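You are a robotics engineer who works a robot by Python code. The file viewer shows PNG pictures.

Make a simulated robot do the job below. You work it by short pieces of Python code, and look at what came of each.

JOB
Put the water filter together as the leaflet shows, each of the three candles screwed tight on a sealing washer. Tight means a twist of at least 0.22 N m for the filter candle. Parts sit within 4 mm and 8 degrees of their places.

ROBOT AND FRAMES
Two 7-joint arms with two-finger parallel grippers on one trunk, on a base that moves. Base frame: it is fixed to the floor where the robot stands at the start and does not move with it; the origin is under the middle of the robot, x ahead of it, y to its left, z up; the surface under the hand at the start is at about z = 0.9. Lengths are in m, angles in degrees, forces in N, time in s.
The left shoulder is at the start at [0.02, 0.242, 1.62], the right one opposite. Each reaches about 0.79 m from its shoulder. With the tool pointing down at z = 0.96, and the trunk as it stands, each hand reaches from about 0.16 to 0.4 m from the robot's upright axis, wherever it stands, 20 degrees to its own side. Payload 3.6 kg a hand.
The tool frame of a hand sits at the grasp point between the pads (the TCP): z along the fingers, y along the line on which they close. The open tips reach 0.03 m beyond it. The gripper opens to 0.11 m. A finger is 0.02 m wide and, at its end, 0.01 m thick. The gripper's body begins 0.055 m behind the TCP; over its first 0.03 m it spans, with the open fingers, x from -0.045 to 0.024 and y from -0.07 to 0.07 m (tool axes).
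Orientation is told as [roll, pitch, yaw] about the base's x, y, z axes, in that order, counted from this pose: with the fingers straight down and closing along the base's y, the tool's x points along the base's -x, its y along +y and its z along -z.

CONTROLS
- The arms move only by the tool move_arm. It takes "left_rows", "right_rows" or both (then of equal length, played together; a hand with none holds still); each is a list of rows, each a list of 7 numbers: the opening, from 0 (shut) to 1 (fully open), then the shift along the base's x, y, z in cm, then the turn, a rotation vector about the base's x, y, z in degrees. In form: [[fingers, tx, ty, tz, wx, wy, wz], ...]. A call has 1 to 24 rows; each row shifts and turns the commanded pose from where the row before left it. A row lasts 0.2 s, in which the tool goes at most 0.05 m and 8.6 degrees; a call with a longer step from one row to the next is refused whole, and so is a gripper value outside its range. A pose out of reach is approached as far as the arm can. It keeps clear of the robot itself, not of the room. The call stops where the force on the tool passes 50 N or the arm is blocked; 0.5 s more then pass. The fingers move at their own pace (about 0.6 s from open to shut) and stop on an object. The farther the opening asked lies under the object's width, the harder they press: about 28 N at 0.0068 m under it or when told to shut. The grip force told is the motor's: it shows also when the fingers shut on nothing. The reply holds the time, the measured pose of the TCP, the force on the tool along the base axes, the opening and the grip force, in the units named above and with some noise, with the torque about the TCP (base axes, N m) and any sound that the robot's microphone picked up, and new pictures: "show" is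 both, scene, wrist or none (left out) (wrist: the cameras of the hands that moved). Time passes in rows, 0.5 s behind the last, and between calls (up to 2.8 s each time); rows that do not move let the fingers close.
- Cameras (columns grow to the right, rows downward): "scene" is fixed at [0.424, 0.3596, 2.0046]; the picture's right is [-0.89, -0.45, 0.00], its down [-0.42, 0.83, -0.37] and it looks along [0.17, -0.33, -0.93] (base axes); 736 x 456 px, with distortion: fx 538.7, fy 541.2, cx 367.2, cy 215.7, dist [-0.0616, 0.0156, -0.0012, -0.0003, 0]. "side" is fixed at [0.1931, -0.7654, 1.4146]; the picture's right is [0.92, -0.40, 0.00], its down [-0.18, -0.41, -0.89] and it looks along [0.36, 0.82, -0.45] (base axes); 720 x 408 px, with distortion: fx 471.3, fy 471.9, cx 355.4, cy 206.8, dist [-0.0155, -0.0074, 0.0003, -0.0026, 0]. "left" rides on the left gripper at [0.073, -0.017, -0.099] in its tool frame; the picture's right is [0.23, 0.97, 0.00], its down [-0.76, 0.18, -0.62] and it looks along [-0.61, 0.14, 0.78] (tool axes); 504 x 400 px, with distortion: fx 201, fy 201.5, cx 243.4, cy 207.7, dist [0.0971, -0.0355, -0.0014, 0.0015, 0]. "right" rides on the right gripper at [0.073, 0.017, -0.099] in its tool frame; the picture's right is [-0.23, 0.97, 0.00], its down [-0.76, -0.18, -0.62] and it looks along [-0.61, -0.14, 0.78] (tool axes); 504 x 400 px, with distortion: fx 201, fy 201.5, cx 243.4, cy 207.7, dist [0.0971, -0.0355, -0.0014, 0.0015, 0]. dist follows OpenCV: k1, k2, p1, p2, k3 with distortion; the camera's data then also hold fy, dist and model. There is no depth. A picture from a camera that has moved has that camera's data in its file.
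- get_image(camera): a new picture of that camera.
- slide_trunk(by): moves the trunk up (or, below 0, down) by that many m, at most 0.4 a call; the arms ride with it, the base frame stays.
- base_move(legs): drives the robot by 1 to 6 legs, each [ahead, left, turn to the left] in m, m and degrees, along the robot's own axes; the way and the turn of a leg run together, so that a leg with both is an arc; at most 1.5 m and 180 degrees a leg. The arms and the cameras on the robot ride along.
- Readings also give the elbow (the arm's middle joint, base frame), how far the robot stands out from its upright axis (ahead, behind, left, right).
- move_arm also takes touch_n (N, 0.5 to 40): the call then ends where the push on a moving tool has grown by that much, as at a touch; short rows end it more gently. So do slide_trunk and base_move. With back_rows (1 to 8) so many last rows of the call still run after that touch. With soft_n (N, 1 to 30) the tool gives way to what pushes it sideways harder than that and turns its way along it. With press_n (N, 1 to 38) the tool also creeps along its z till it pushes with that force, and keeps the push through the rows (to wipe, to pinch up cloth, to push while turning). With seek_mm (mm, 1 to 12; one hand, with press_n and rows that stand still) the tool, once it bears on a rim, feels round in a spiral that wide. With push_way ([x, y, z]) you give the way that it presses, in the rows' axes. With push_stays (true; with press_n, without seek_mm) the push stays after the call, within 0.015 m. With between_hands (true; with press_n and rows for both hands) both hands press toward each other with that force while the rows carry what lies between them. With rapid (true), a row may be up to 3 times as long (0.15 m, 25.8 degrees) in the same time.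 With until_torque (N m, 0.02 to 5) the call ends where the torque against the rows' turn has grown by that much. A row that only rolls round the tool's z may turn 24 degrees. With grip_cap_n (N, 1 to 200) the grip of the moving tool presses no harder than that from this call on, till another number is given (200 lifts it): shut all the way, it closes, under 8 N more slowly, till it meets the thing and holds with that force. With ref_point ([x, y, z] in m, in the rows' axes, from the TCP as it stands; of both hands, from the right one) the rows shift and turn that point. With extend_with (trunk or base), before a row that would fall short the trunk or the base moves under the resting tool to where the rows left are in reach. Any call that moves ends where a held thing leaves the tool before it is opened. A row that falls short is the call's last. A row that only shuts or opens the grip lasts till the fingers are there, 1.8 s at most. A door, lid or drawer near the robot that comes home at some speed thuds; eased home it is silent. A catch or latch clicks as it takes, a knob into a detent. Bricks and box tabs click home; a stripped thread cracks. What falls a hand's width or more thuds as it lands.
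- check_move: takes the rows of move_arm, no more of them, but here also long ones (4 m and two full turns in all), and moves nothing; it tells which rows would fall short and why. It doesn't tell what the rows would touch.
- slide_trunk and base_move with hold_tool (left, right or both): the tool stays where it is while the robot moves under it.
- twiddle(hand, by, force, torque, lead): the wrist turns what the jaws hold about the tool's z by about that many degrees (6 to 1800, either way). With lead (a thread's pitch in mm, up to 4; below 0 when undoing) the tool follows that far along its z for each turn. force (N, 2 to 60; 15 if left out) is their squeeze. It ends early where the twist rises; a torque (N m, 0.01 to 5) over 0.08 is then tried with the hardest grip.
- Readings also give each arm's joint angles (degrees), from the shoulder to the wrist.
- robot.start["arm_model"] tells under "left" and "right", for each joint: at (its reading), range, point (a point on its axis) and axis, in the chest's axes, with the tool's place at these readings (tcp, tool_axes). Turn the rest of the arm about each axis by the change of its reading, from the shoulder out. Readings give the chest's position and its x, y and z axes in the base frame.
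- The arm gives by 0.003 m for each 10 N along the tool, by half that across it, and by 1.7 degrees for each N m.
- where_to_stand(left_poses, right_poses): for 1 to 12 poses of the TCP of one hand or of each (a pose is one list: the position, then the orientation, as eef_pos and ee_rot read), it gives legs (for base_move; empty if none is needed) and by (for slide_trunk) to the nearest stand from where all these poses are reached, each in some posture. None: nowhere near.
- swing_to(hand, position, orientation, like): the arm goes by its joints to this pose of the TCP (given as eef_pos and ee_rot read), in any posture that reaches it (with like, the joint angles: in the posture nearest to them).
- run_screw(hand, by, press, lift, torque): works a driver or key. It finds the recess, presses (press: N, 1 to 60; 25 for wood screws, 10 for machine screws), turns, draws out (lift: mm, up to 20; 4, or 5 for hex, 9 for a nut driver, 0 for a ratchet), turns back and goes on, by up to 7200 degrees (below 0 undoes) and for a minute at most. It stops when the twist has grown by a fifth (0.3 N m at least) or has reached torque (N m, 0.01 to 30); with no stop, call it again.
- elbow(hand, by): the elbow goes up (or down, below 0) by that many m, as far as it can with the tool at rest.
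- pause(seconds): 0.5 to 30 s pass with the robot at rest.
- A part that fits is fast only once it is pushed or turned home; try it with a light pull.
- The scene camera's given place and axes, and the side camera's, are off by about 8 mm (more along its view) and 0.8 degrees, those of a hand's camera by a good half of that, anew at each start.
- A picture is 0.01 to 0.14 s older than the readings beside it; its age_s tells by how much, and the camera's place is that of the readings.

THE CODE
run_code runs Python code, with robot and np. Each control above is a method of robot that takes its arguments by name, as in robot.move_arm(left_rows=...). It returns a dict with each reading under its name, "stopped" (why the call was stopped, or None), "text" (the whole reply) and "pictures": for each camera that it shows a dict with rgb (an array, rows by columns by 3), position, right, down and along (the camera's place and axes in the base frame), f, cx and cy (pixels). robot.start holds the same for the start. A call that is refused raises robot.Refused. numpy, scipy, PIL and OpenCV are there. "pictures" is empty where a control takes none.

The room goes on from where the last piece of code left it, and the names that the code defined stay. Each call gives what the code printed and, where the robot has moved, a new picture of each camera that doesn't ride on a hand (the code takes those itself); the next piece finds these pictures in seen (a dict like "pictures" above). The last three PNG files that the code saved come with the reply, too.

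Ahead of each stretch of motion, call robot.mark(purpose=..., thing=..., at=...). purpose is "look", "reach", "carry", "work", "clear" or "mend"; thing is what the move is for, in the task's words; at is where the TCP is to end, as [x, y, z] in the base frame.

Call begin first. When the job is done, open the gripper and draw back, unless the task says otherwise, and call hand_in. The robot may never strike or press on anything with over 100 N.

Request:
begin()

```text
The code runs in /workdir/runs/start0.
time_s: 0.0
left_eef_pos: [0.3873, 0.1411, 1.2737]
left_ee_rot: [-0.1, -0.1, 0.2]
left_ft_force: [0.0, -0.1, -0.3]
left_wrist_torque: [0.02, 0.03, 0.0]
left_width: 0.1101
left_grip_force: 0.0
left_joint angles: [48.4, 32.6, -66.5, 105.1, 97.1, -119.4, 103.9]
left_elbow: [0.235, 0.3876, 1.4459]
right_eef_pos: [0.3677, -0.1857, 1.1787]
right_ee_rot: [0.0, 0.0, -0.1]
right_ft_force: [-0.3, 1.4, -1.1]
right_wrist_torque: [-0.02, -0.02, 0.02]
right_width: 0.1101
right_grip_force: 0.1
right_joint angles: [6.6, -3.5, -7.0, 99.5, 47.9, -135.3, 57.2]
right_elbow: [0.0835, -0.2163, 1.3154]
trunk travel left (down, up): [-0.734, 0.03]
robot x, y, heading: [0.0003, -0.0005, 0.3]
stands out: [0.442, 0.27, 0.458, 0.298]
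chest position: [0.0012, 0.0003, 1.6197]
chest axes: [[1.0, 0.0, -0.0005], [0.0, 1.0, 0.0], [0.0005, 0.0, 1.0]]
at 0 s; pictures: scene, side
```

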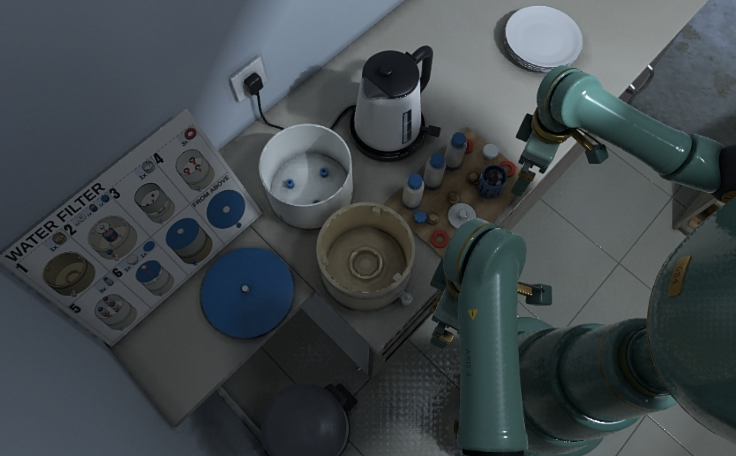

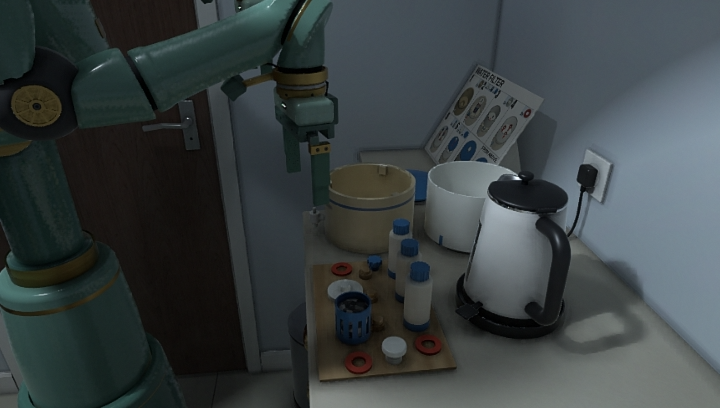

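```python
import numpy as np, cv2, os
from PIL import Image
print(os.getcwd())
print(robot.start.keys())
P=robot.start['pictures']
for k,v in P.items():
    print(k,{a:(b if a!='rgb' else b.shape) for a,b in v.items()})
print(robot.start['arm_model'])
def crop(rgb,x0,y0,x1,y1,s,name,gain=1.0,rot=0):
    im=rgb[y0:y1,x0:x1]
    im=cv2.resize(im,None,fx=s,fy=s,interpolation=cv2.INTER_CUBIC)
    im=np.clip(im.astype(float)*gain,0,255).astype(np.uint8)
    I=Image.fromarray(im)
    if rot: I=I.rotate(rot,expand=True,resample=Image.BICUBIC)
    I.save(name)
sc=P['scene']['rgb']
crop(sc,0,100,270,360,5,'leaf.png',1.6,-33)
crop(sc,380,110,540,270,7,'board.png',1.6)
crop(P['side']['rgb'],290,140,560,400,4,'side.png',1.6)
```

```text
/workdir/runs/start0
dict_keys(['stopped', 'text', 'time_s', 'left_eef_pos', 'left_ee_rot', 'left_ft_force', 'left_wrist_torque', 'left_width', 'left_grip_force', 'left_joint angles', 'left_elbow', 'right_eef_pos', 'right_ee_rot', 'right_ft_force', 'right_wrist_torque', 'right_width', 'right_grip_force', 'right_joint angles', 'right_elbow', 'trunk travel left (down, up)', 'robot x, y, heading', 'stands out', 'chest position', 'chest axes', 'pictures', 'arm_model'])
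scene {'position': array([0.424 , 0.3596, 2.0046]), 'right': array([-0.8921, -0.4519,  0.    ]), 'down': array([-0.4193,  0.8276, -0.3731]), 'along': array([ 0.1686, -0.3328, -0.9278]), 'f': 538.7, 'cx': 367.2, 'cy': 215.7, 'fy': 541.2, 'dist': array([-0.0616,  0.0156, -0.0012, -0.0003,  0.    ]), 'model': 'radial', 'age_s': 0.06, 'rgb': (456, 736, 3)}
right {'position': array([ 0.2945, -0.169 ,  1.2768]), 'right': array([ 0.2279,  0.9737, -0.0011]), 'down': array([ 0.7617, -0.1776,  0.623 ]), 'along': array([ 0.6065, -0.1428, -0.7821]), 'f': 201.0, 'cx': 243.4, 'cy': 207.7, 'fy': 201.5, 'dist': array([ 0.0971, -0.0355, -0.0014,  0.0015,  0.    ]), 'model': 'radial', 'age_s': 0.025, 'rgb': (400, 504, 3)}
left {'position': array([0.314 , 0.1259, 1.3706]), 'right': array([-0.2271,  0.9739,  0.0012]), 'down': array([0.7612, 0.1767, 0.624 ]), 'along': array([ 0.6074,  0.1426, -0.7815]), 'f': 201.0, 'cx': 243.4, 'cy': 207.7, 'fy': 201.5, 'dist': array([ 0.0971, -0.0355, -0.0014,  0.0015,  0.    ]), 'model': 'radial', 'age_s': 0.044, 'rgb': (400, 504, 3)}
side {'position': array([ 0.1931, -0.7654,  1.4146]), 'right': array([ 0.9161, -0.401 ,  0.    ]), 'down': array([-0.1803, -0.412 , -0.8932]), 'along': array([ 0.3581,  0.8182, -0.4497]), 'f': 471.3, 'cx': 355.4, 'cy': 206.8, 'fy': 471.9, 'dist': array([-0.0155, -0.0074,  0.0003, -0.0026,  0.    ]), 'model': 'radial', 'age_s': 0.074, 'rgb': (408, 720, 3)}
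{'left': {'at': [48.42, 32.55, -66.49, 105.14, 97.12, -119.44, 103.88], 'range': [[-66.0, 170.0], [-23.0, 147.0], [-147.0, 147.0], [2.0, 144.0], [-164.0, 164.0], [-164.0, 164.0], [-172.0, 172.0]], 'point': [[0.0195, 0.1736, 0.0003], [0.0195, 0.2416, 0.0003], [0.0785, 0.292, -0.0521], [0.2347, 0.387, -0.175], [0.2985, 0.3145, -0.1801], [0.3861, 0.1409, -0.1569], [0.3861, 0.1409, -0.2119]], 'axis': [[0.0, -1.0, 0.0], [0.6634, 0.0, 0.7483], [-0.6307, -0.5381, 0.5591], [-0.4477, -0.3363, -0.8286], [-0.4471, 0.8866, -0.1182], [-0.841, 0.2067, 0.5], [-0.0002, -0.0003, 1.0]], 'slides': [False, False, False, False, False, False, False], 'tcp': [0.3861, 0.141, -0.3469], 'tool_axes': [[-1.0, -0.001, -0.0002], [-0.001, 1.0, 0.0003], [0.0002, 0.0003, -1.0]]}, 'right': {'at': [6.62, -3.45, -6.98, 99.45, 47.89, -135.33, 57.17], 'range': [[-66.0, 170.0], [-23.0, 147.0], [-147.0, 147.0], [2.0, 144.0], [-164.0, 164.0], [-164.0, 164.0], [-172.0, 172.0]], 'point': [[0.0195, -0.1737, 0.0003], [0.0195, -0.2418, 0.0002], [0.0303, -0.2361, -0.0926], [0.0842, -0.2194, -0.3055], [0.1801, -0.207, -0.3074], [0.3666, -0.1855, -0.2519], [0.3667, -0.1855, -0.3069]], 'axis': [[0.0, -1.0, 0.0], [-0.9933, 0.0, -0.1157], [0.1155, 0.0602, -0.9915], [0.1277, -0.9908, -0.0453], [0.9527, 0.1098, 0.2833], [0.7278, -0.4694, -0.5], [0.0002, -0.0001, -1.0]], 'slides': [False, False, False, False, False, False, False], 'tcp': [0.3667, -0.1855, -0.4419], 'tool_axes': [[-1.0, -0.0001, -0.0002], [-0.0001, 1.0, -0.0001], [0.0002, -0.0001, -1.0]]}}
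at 0 s; pictures: leaf.png, board.png, side.png
```

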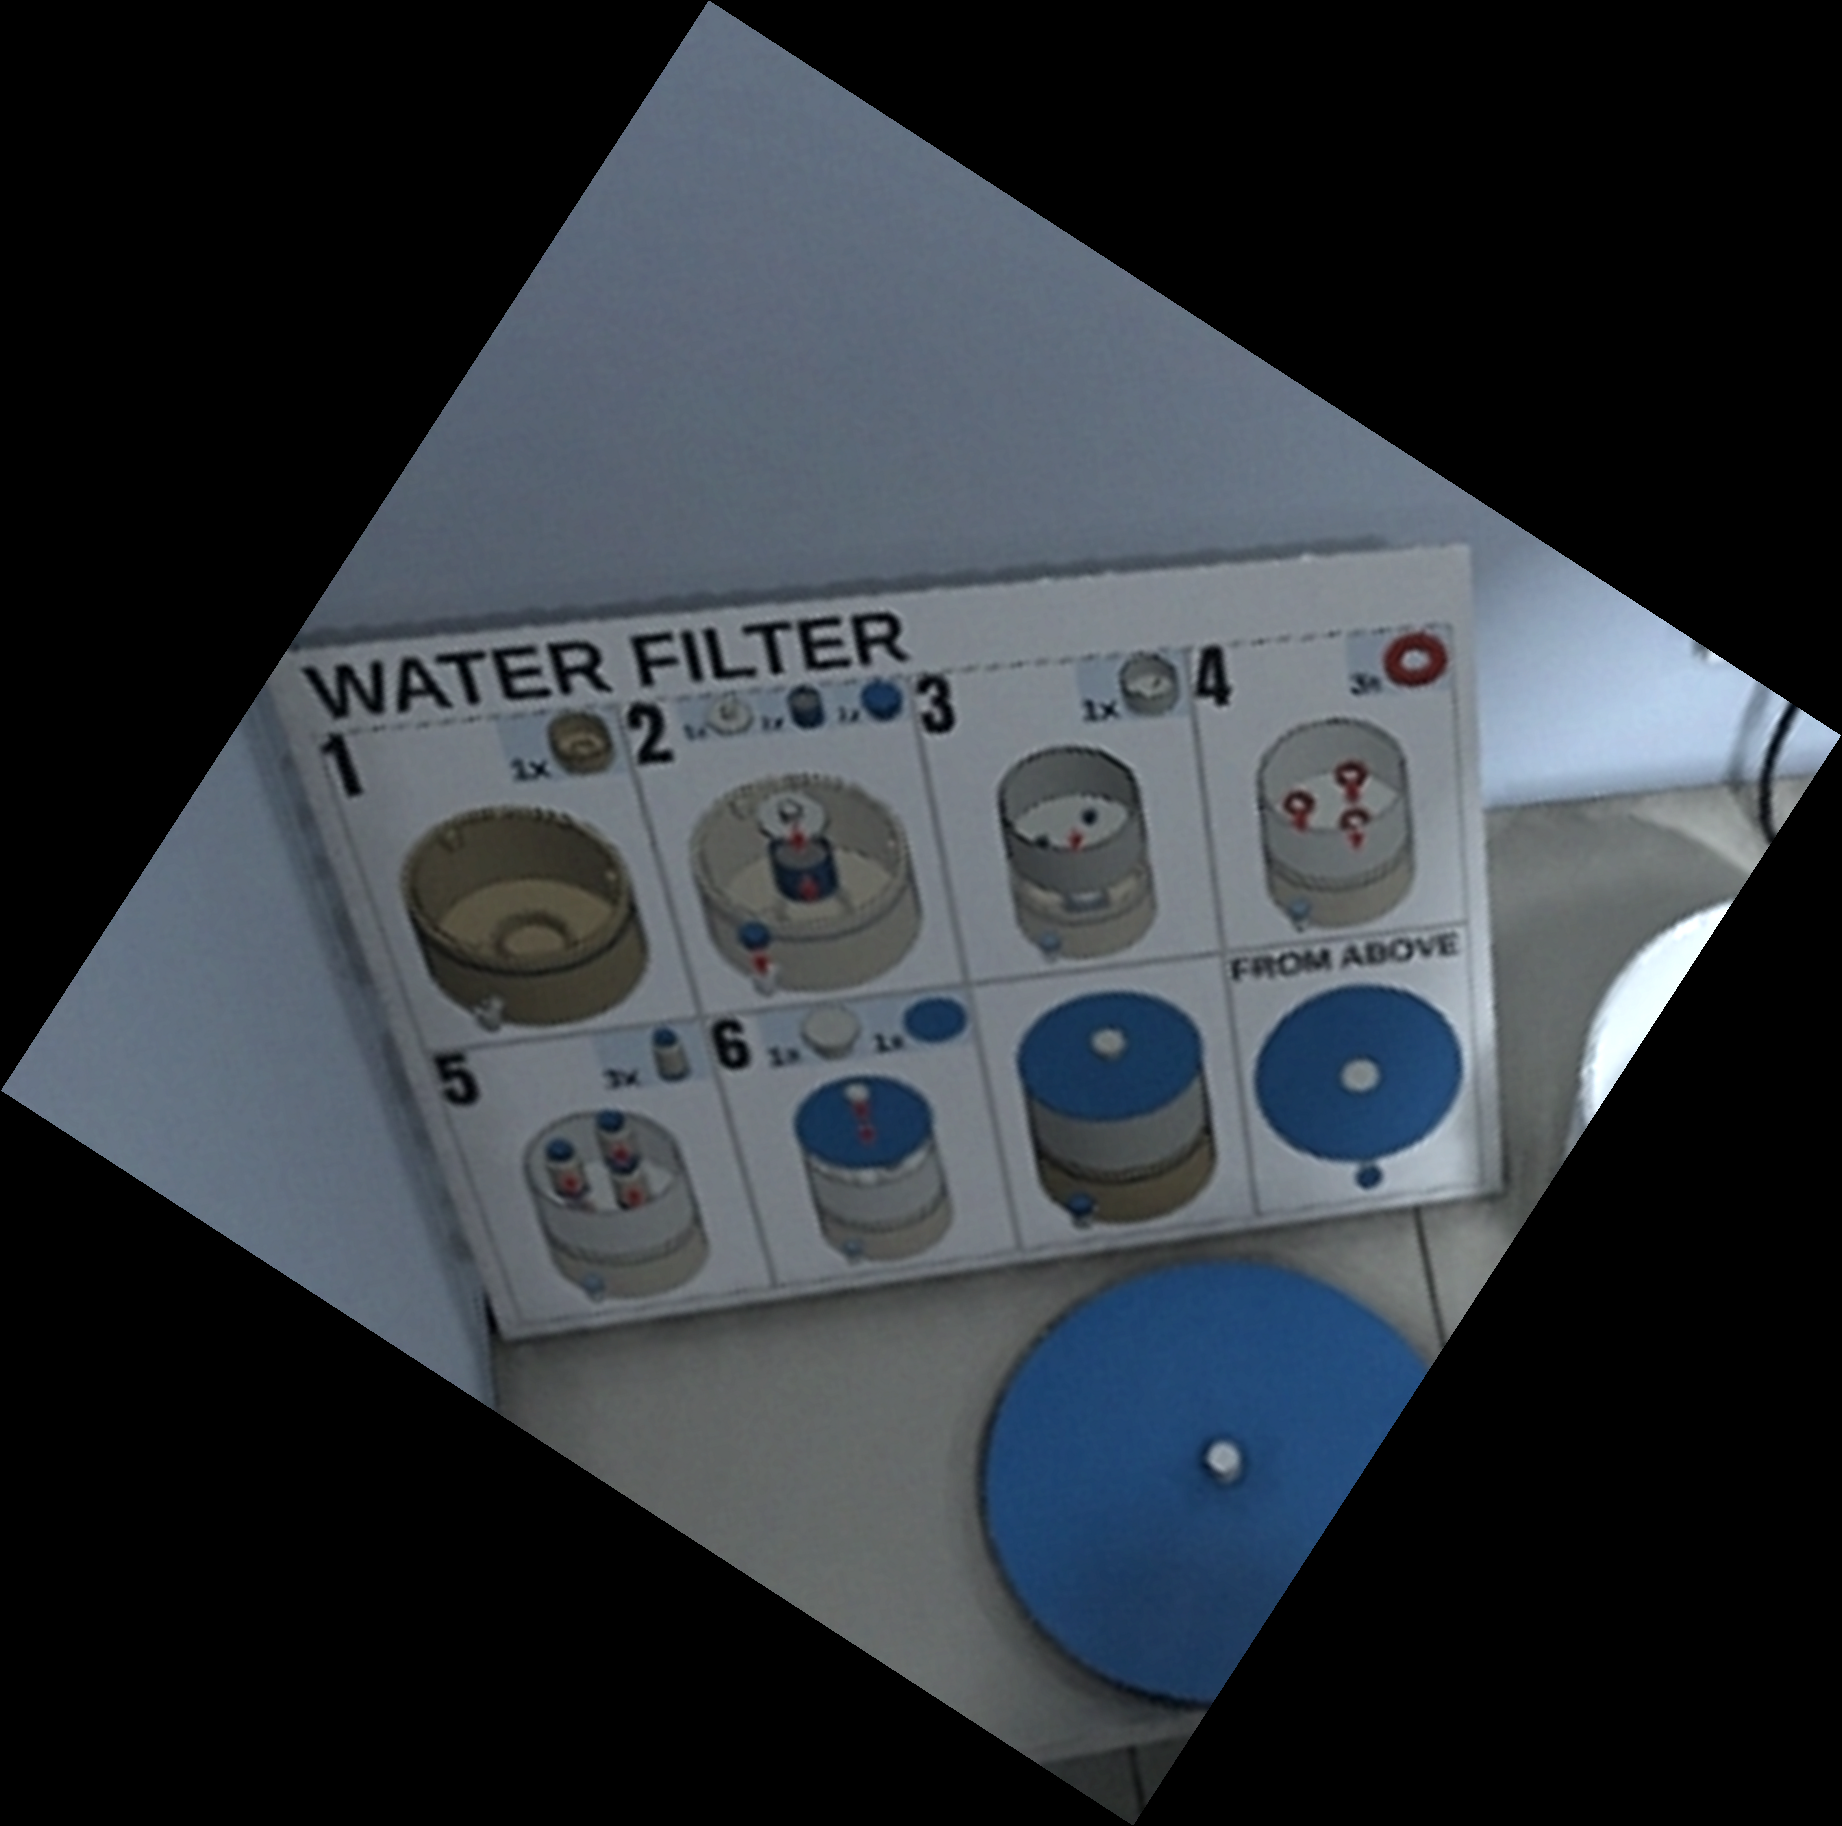

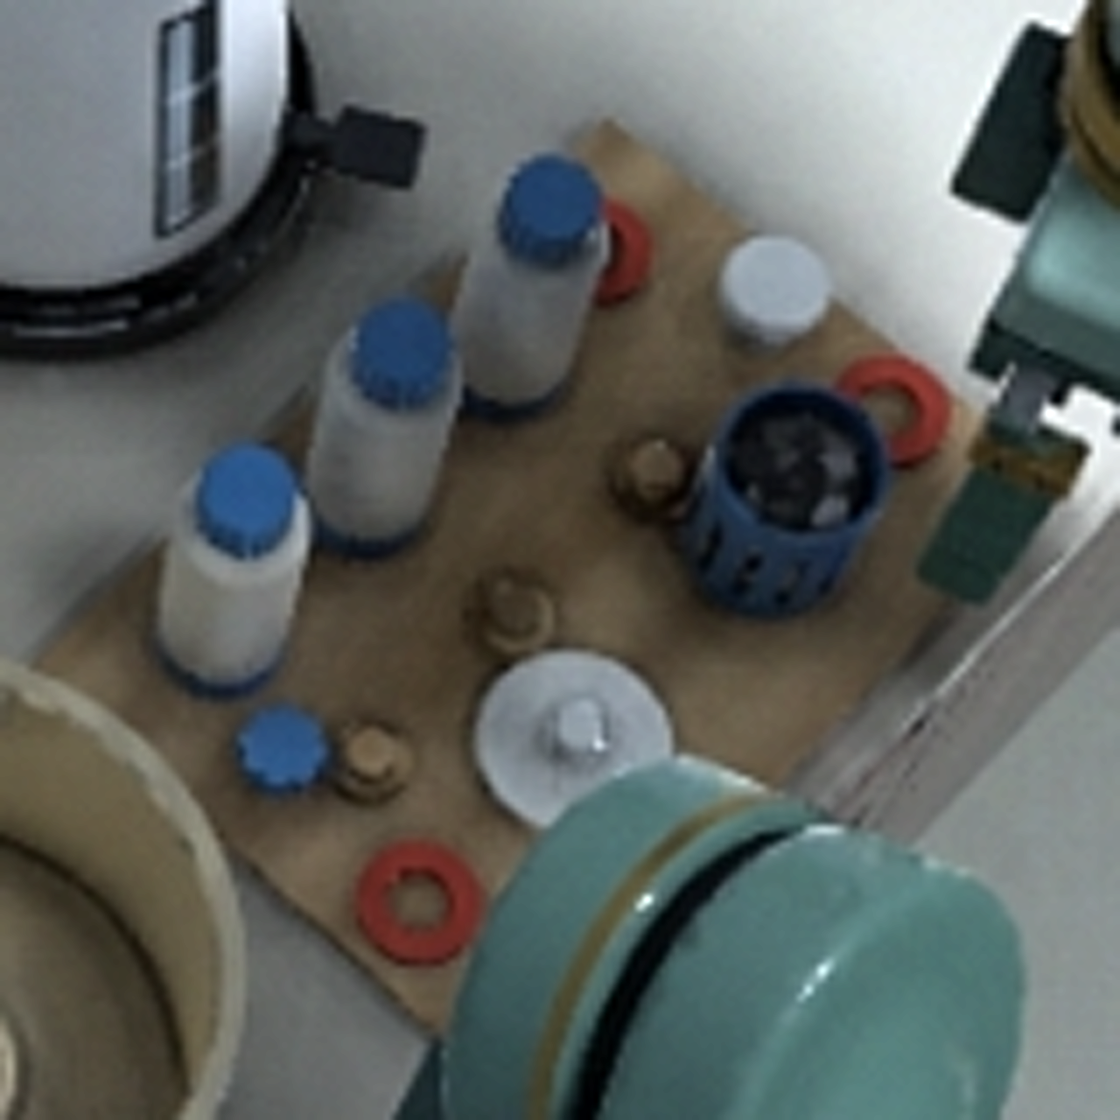

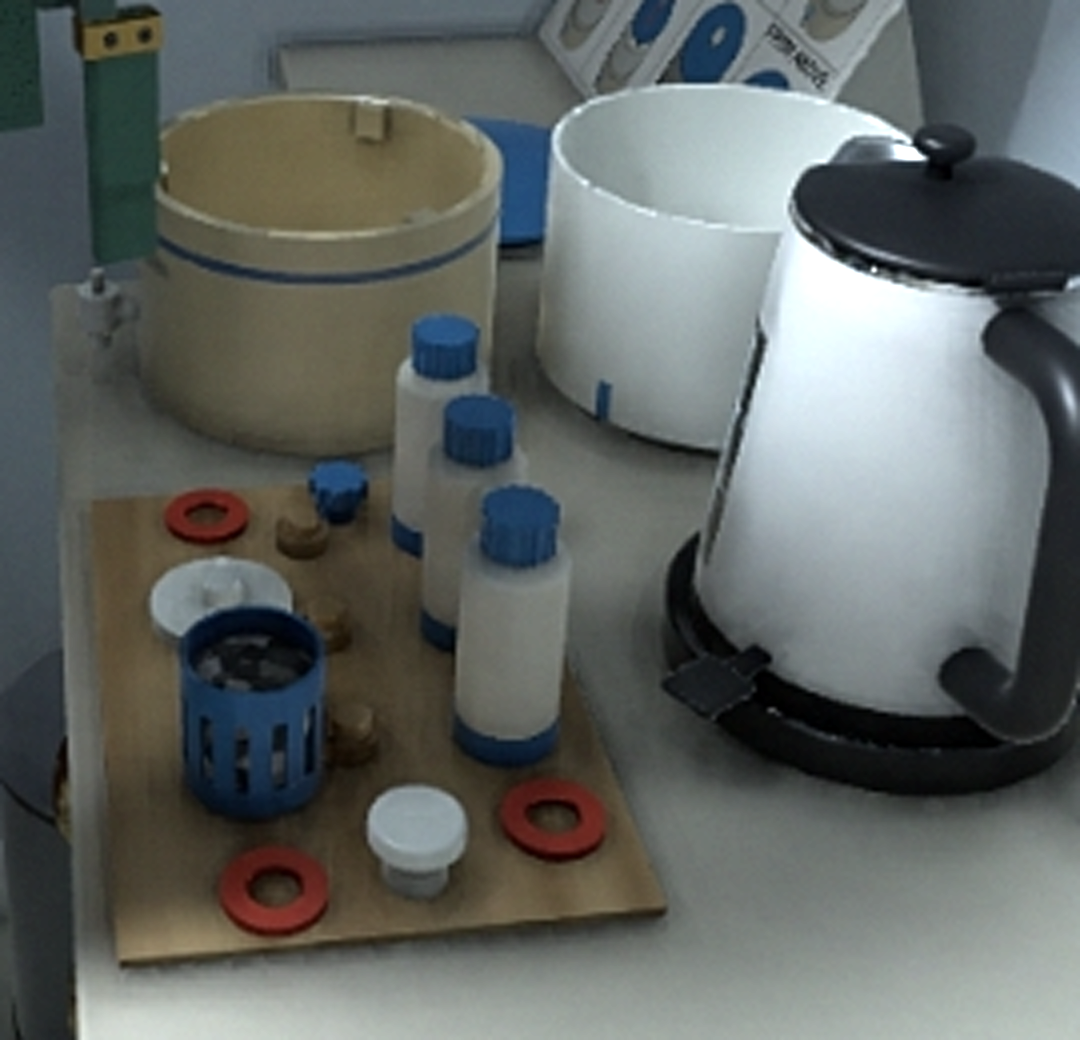

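```python
def getim(cam):
    r=robot.get_image(camera=cam)
    return r['pictures'][cam]
def avg(cam,n=8):
    ims=[getim(cam) for _ in range(n)]
    p=dict(ims[-1]); p['rgbf']=np.mean([i['rgb'].astype(float) for i in ims],0); p['rgb']=np.clip(p['rgbf']+.5,0,255).astype(np.uint8)
    return p
S0=avg('scene',10); D0=avg('side',6); L0=avg('left',6); R0=avg('right',6)
def show(p,name,s=3,g=1.0,box=None,gam=1.0):
    im=p['rgbf'] if 'rgbf' in p else p['rgb'].astype(float)
    if box: im=im[box[1]:box[3],box[0]:box[2]]
    im=cv2.resize(im,None,fx=s,fy=s,interpolation=cv2.INTER_CUBIC)
    im=255*np.clip(im*g/255,0,1)**gam
    Image.fromarray(im.astype(np.uint8)).save(name)
show(L0,'L.png',3,1.2); show(R0,'R.png',3,1.2)
# rectified leaflet
src=np.float32([[-3,257],[188,109],[262,215],[112,346]])
W,H=1800,1100
M=cv2.getPerspectiveTransform(src,np.float32([[0,0],[W,0],[W,H],[0,H]]))
w=cv2.warpPerspective(S0['rgbf'],M,(W,H),flags=cv2.INTER_LANCZOS4)
Image.fromarray(np.clip(w*2.0,0,255).astype(np.uint8)).save('leaf.png')
```

```text
at 0 s; pictures: L.png, R.png, leaf.png
```

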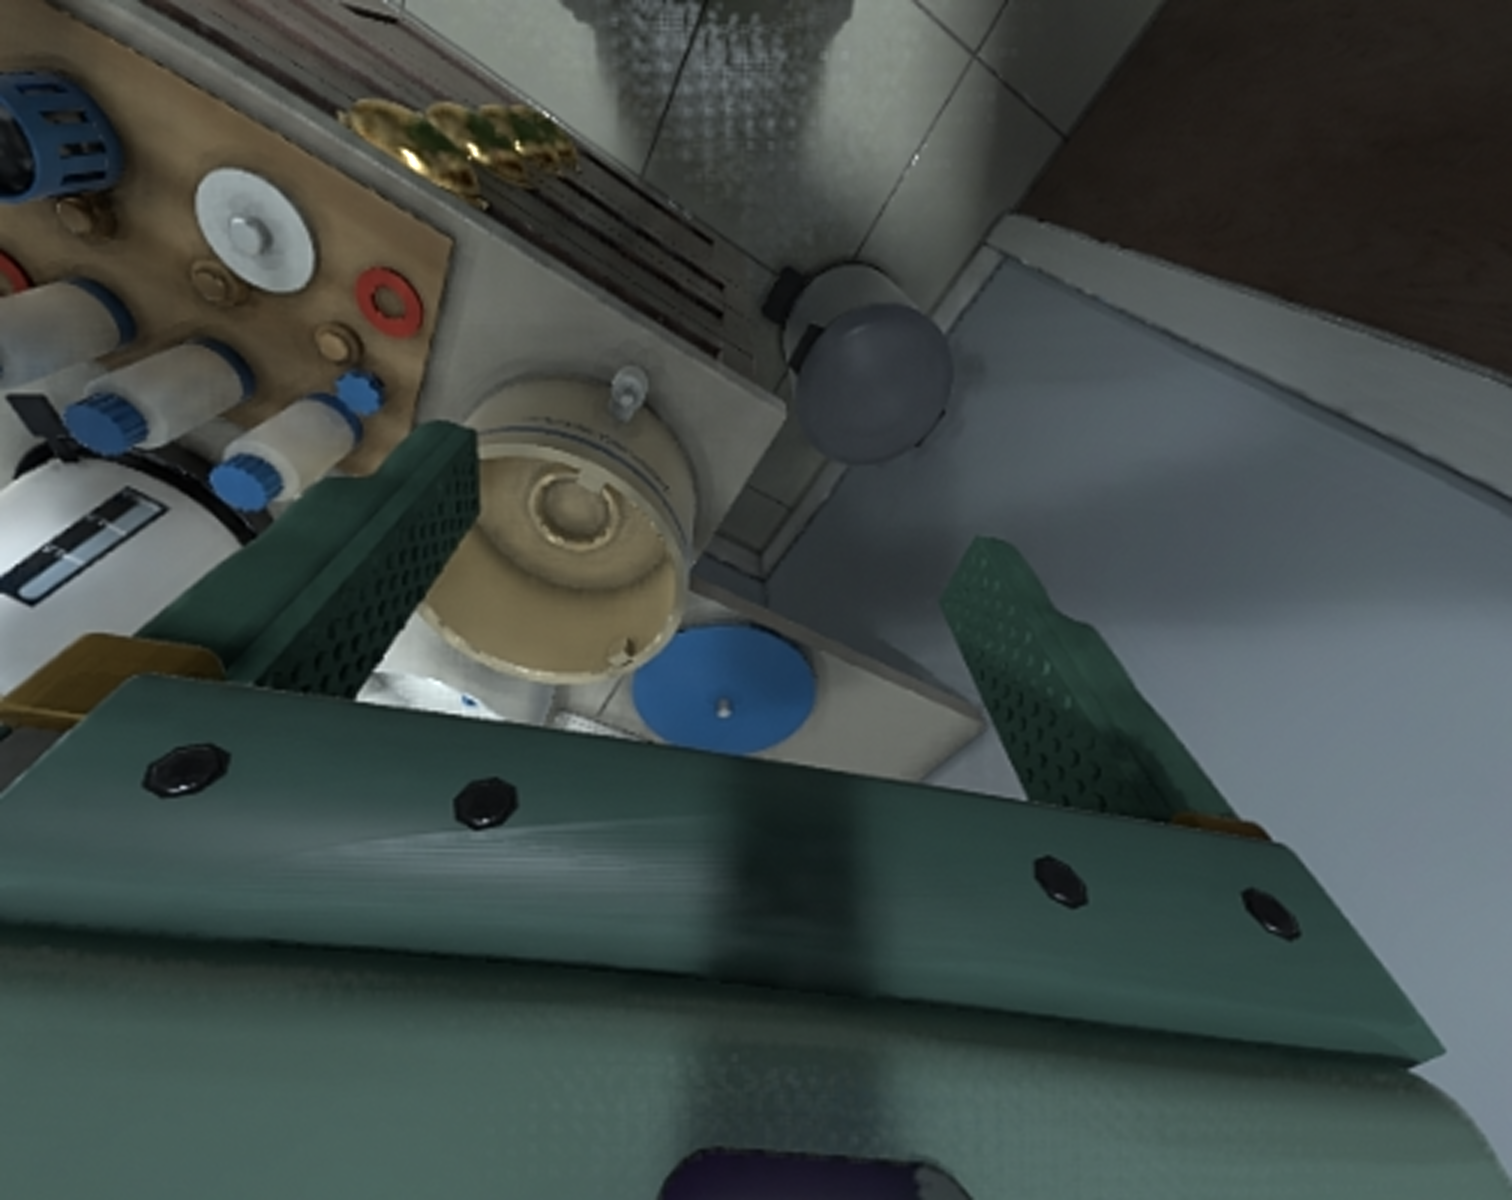

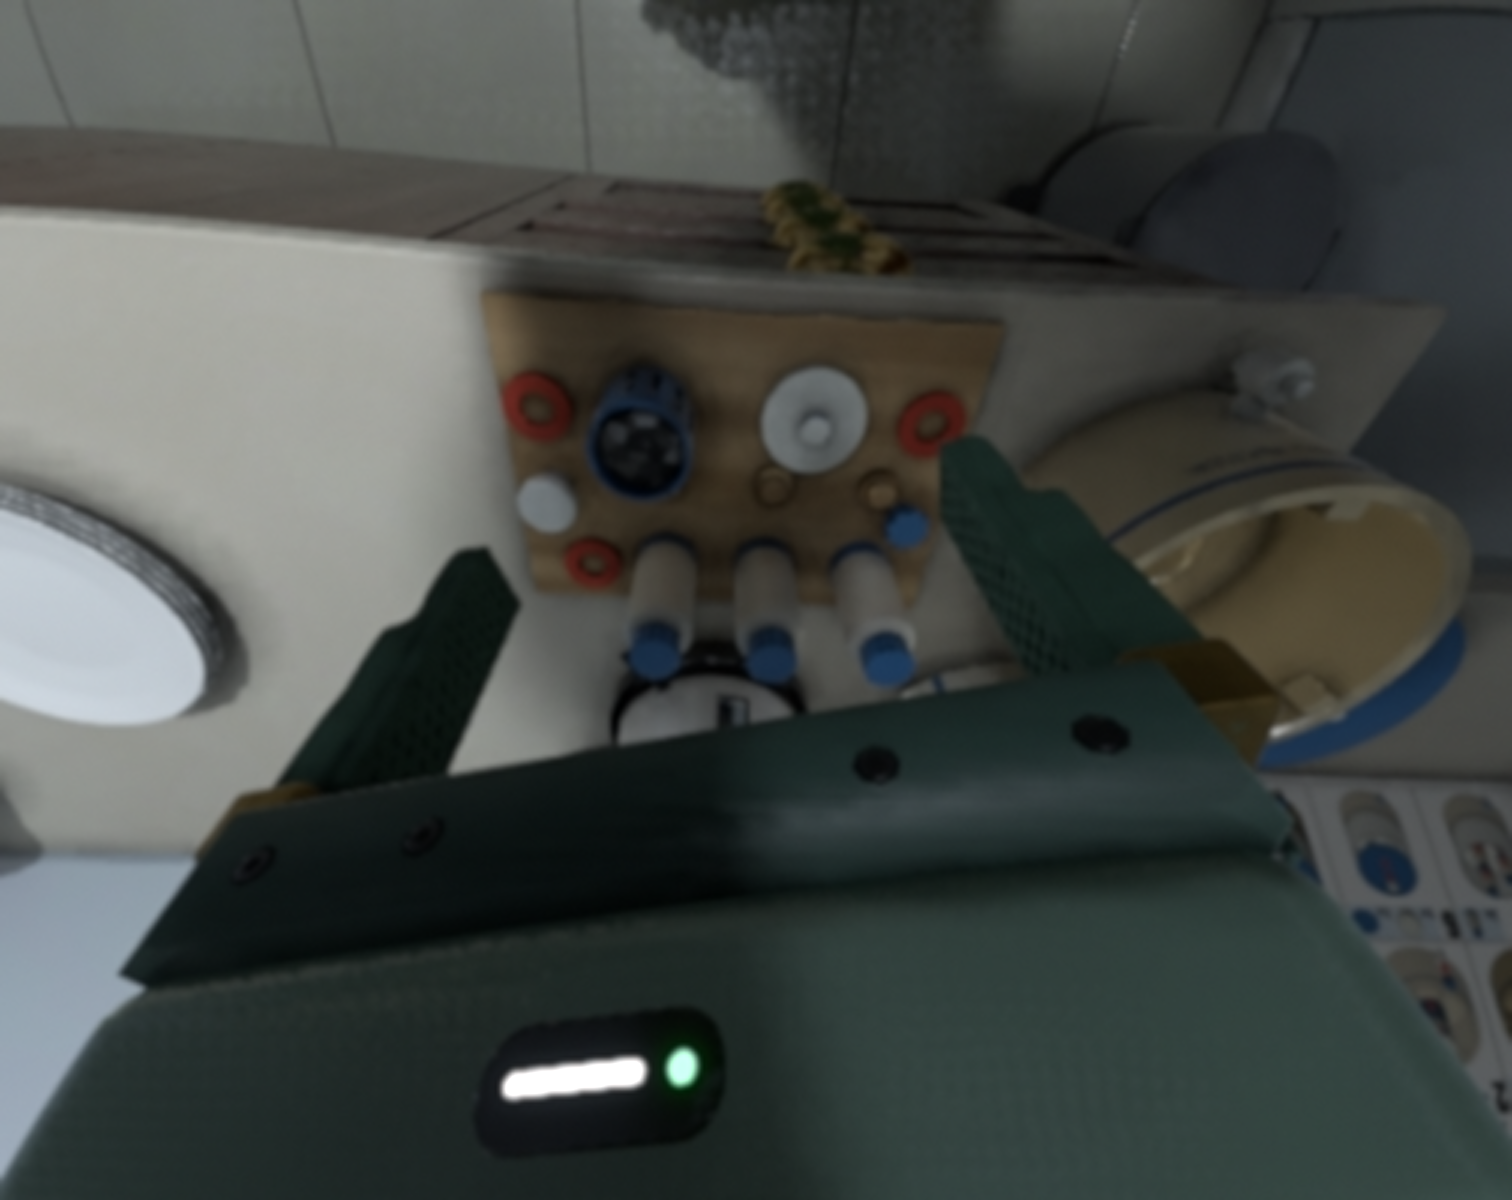

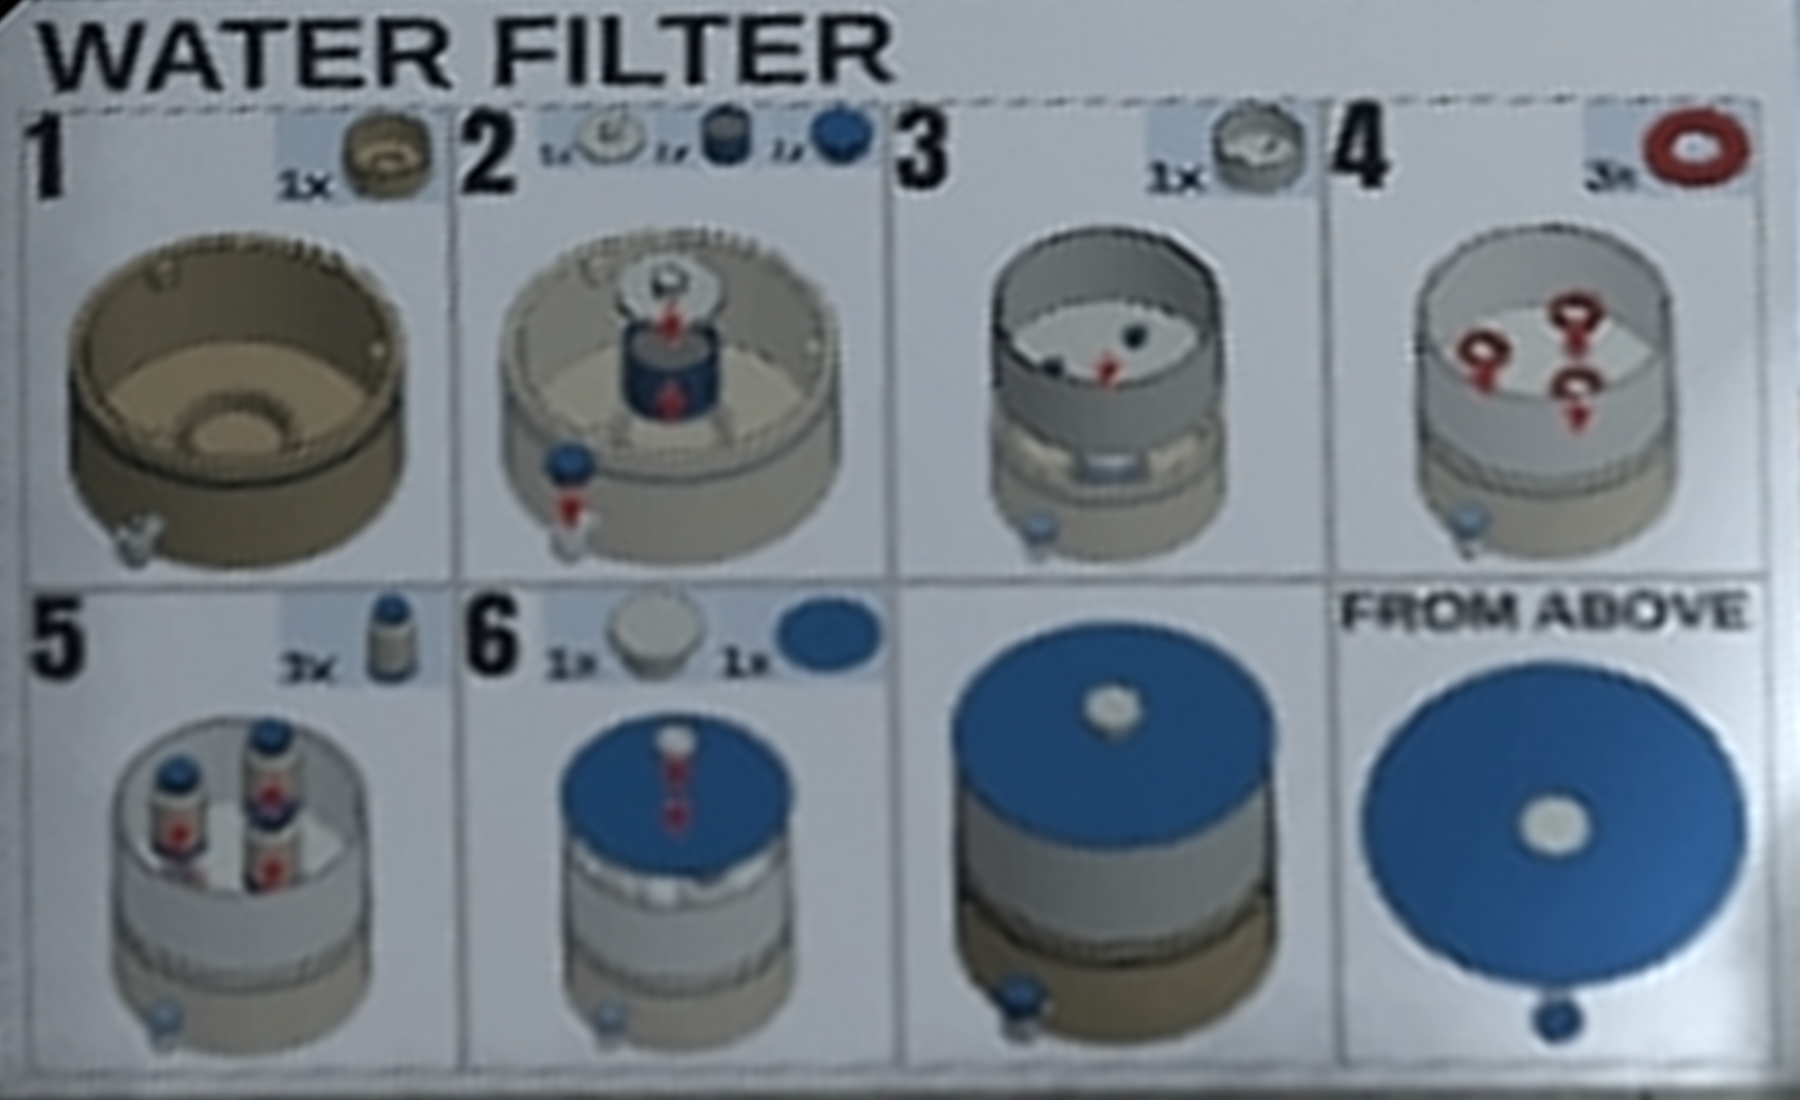

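```python
show(S0,'a.png',7,1.6,(245,115,425,325))
show(D0,'b.png',7,1.6,(300,150,520,290))
show(L0,'c.png',8,1.6,(120,100,290,260))
```

```text
at 0 s; pictures: a.png, b.png, c.png
```

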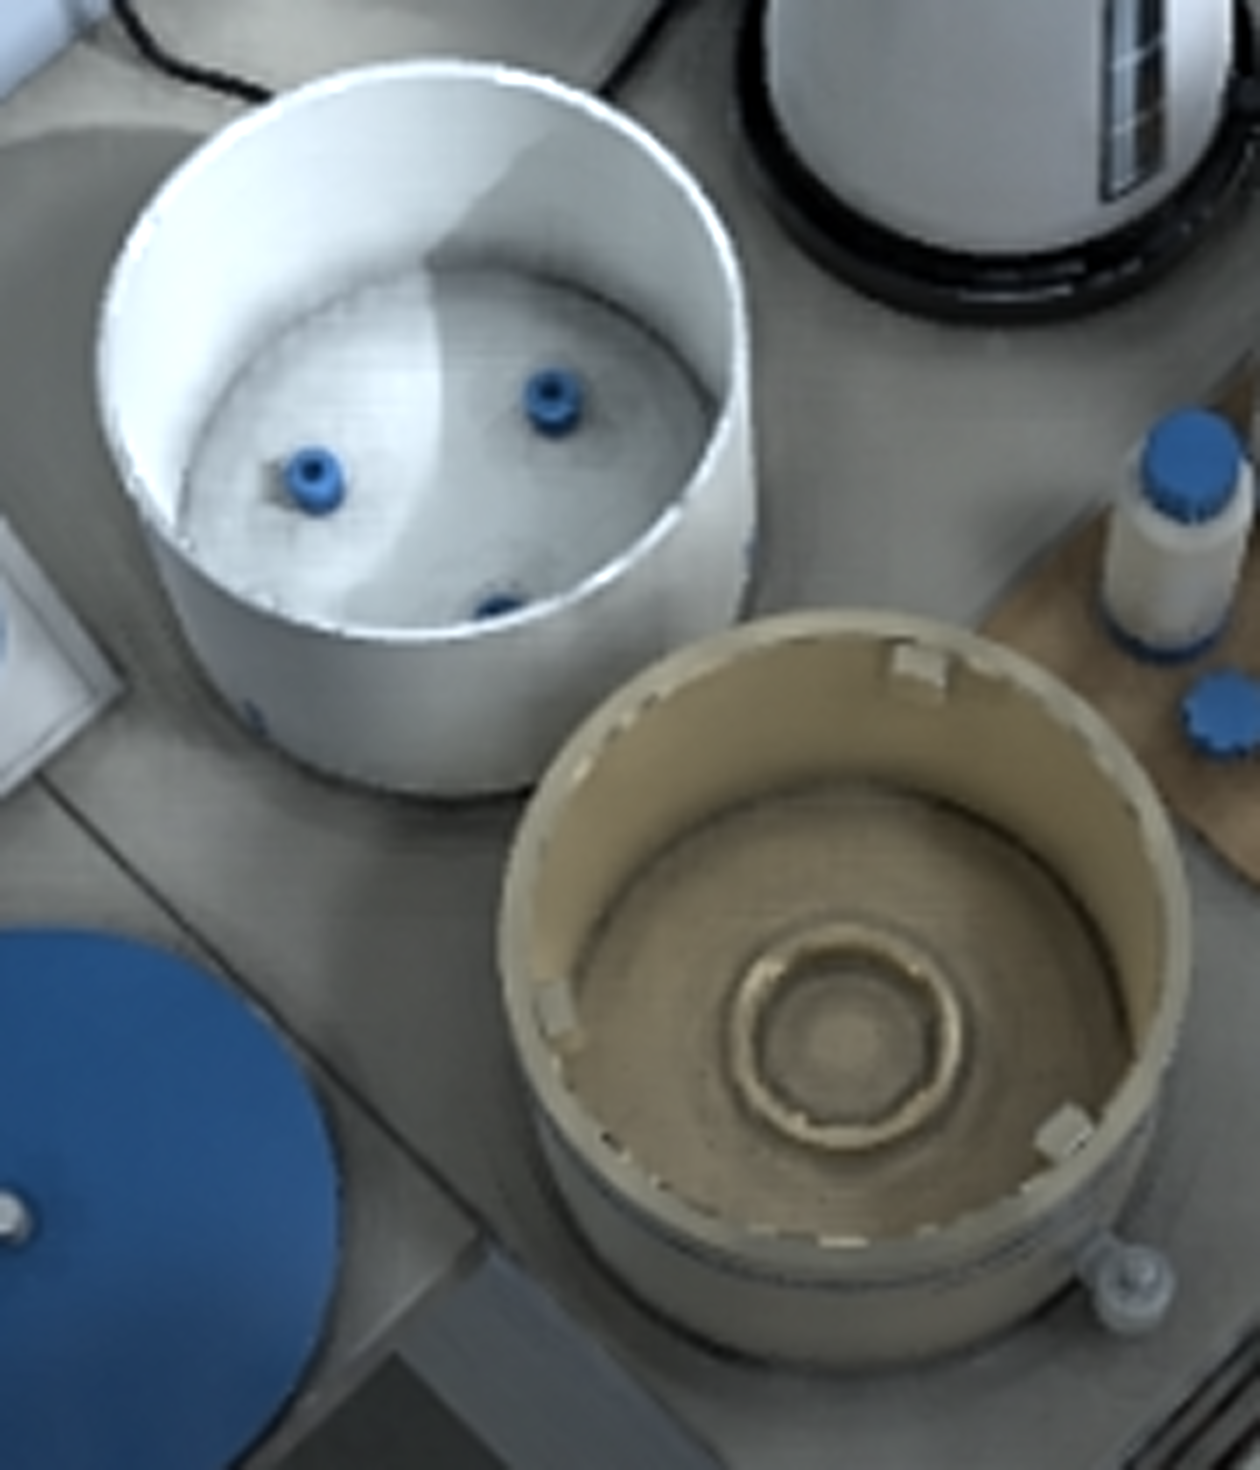

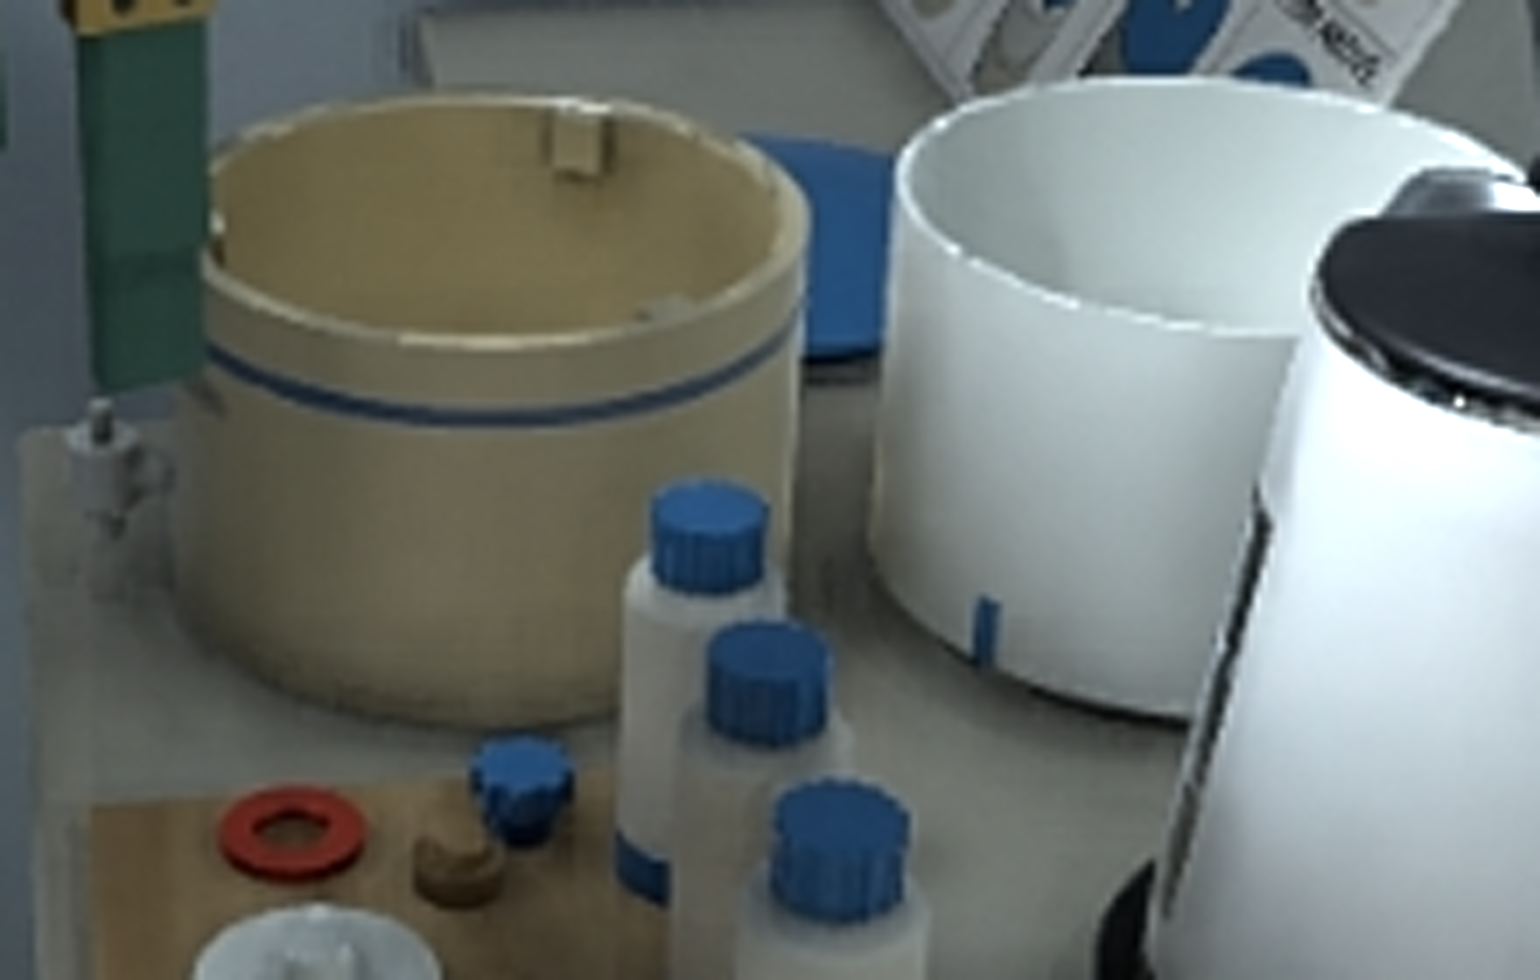

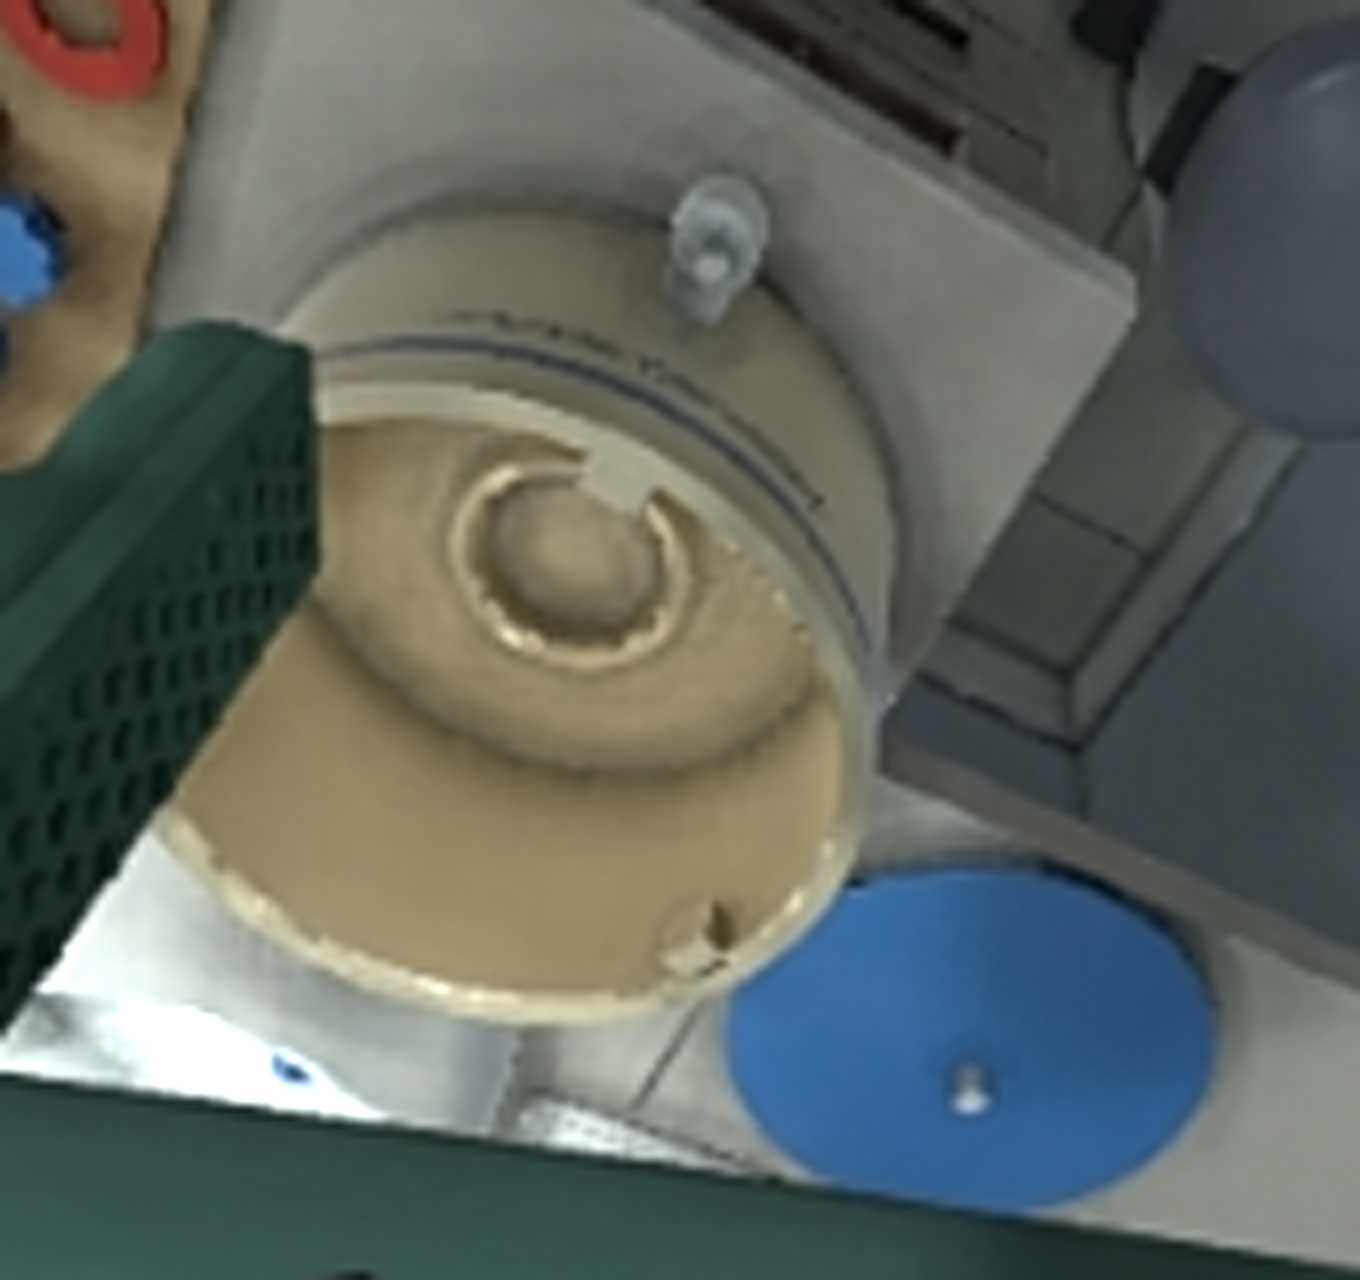

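```python
from scipy.spatial.transform import Rotation as Rot
from scipy.optimize import least_squares
from PIL import ImageDraw
np.set_printoptions(precision=4,suppress=True,linewidth=160)
def Kof(p): return np.array([[p['f'],0,p['cx']],[0,p['fy'],p['cy']],[0,0,1.]])
def Rof(p):
    R=np.array([p['right'],p['down'],p['along']],float)
    u,s,vt=np.linalg.svd(R); return u@vt
def proj(p,X):
    X=np.atleast_2d(np.asarray(X,float))
    c=(X-p['position'])@Rof(p).T
    x=c[:,0]/c[:,2]; y=c[:,1]/c[:,2]; k1,k2,p1,p2,k3=p['dist']
    r2=x*x+y*y; d=1+k1*r2+k2*r2**2+k3*r2**3
    xd=x*d+2*p1*x*y+p2*(r2+2*x*x); yd=y*d+p1*(r2+2*y*y)+2*p2*x*y
    return np.c_[p['f']*xd+p['cx'],p['fy']*yd+p['cy']]
def ray(p,uv):
    uv=np.atleast_2d(np.asarray(uv,float))
    xd=(uv[:,0]-p['cx'])/p['f']; yd=(uv[:,1]-p['cy'])/p['fy']; x=xd.copy(); y=yd.copy(); k1,k2,p1,p2,k3=p['dist']
    for _ in range(25):
        r2=x*x+y*y; d=1+k1*r2+k2*r2**2+k3*r2**3
        x=(xd-2*p1*x*y-p2*(r2+2*x*x))/d; y=(yd-p1*(r2+2*y*y)-2*p2*x*y)/d
    d=np.c_[x,y,np.ones(len(x))]@Rof(p)
    return d/np.linalg.norm(d,axis=1,keepdims=True)
def onz(p,uv,z):
    d=ray(p,uv); t=(z-p['position'][2])/d[:,2]
    return p['position']+d*t[:,None]
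def tri(obs):
    A=np.zeros((3,3)); b=np.zeros(3)
    for p,uv in obs:
        d=ray(p,uv)[0]; M=np.eye(3)-np.outer(d,d); A+=M; b+=M@p['position']
    X=np.linalg.solve(A,b)
    return X,[np.round(proj(p,X)[0]-uv,1) for p,uv in obs]
def circ(c,r,n=90):
    a=np.linspace(0,2*np.pi,n+1); return np.c_[c[0]+r*np.cos(a),c[1]+r*np.sin(a),np.full(n+1,c[2])]
def view(p,name,box=None,s=6,g=1.4,curves=(),pts=(),grid=10,gam=1.0):
    im=p['rgbf'] if 'rgbf' in p else p['rgb'].astype(float)
    if box is None: box=(0,0,im.shape[1],im.shape[0])
    box=[int(b) for b in box]
    box=(max(box[0],0),max(box[1],0),min(box[2],im.shape[1]),min(box[3],im.shape[0]))
    im=im[box[1]:box[3],box[0]:box[2]]
    im=cv2.resize(im,None,fx=s,fy=s,interpolation=cv2.INTER_CUBIC)
    I=Image.fromarray((255*np.clip(im*g/255,0,1)**gam).astype(np.uint8)); D=ImageDraw.Draw(I)
    T=lambda uv:((uv[0]-box[0]+.5)*s-.5,(uv[1]-box[1]+.5)*s-.5)
    if grid:
        for u in range((box[0]//grid+1)*grid,box[2],grid):
            x=T((u,0))[0]; D.line([x,0,x,8],fill=(255,255,0)); D.text((x+2,8),str(u),fill=(255,255,0))
        for v in range((box[1]//grid+1)*grid,box[3],grid):
            y=T((0,v))[1]; D.line([0,y,8,y],fill=(255,255,0)); D.text((10,y-5),str(v),fill=(255,255,0))
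    cols=[(255,0,255),(0,255,0),(255,160,0),(0,255,255),(255,0,0)]
    for i,c in enumerate(curves):
        uv=proj(p,c) if np.shape(c)[1]==3 else c
        for q in uv:
            x,y=T(q); D.ellipse([x-1,y-1,x+1,y+1],fill=cols[i%5])
    for q in pts:
        q=proj(p,q)[0] if len(q)==3 else q
        x,y=T(q); D.line([x-5,y,x+5,y],fill=(0,255,0)); D.line([x,y-5,x,y+5],fill=(0,255,0))
    I.save(name)
view(S0,'a.png',(380,115,530,265),8)
view(D0,'b.png',(300,205,470,390),7)
view(R0,'c.png',(150,85,345,240),7)
```

```text
at 0 s; pictures: a.png, b.png, c.png
```

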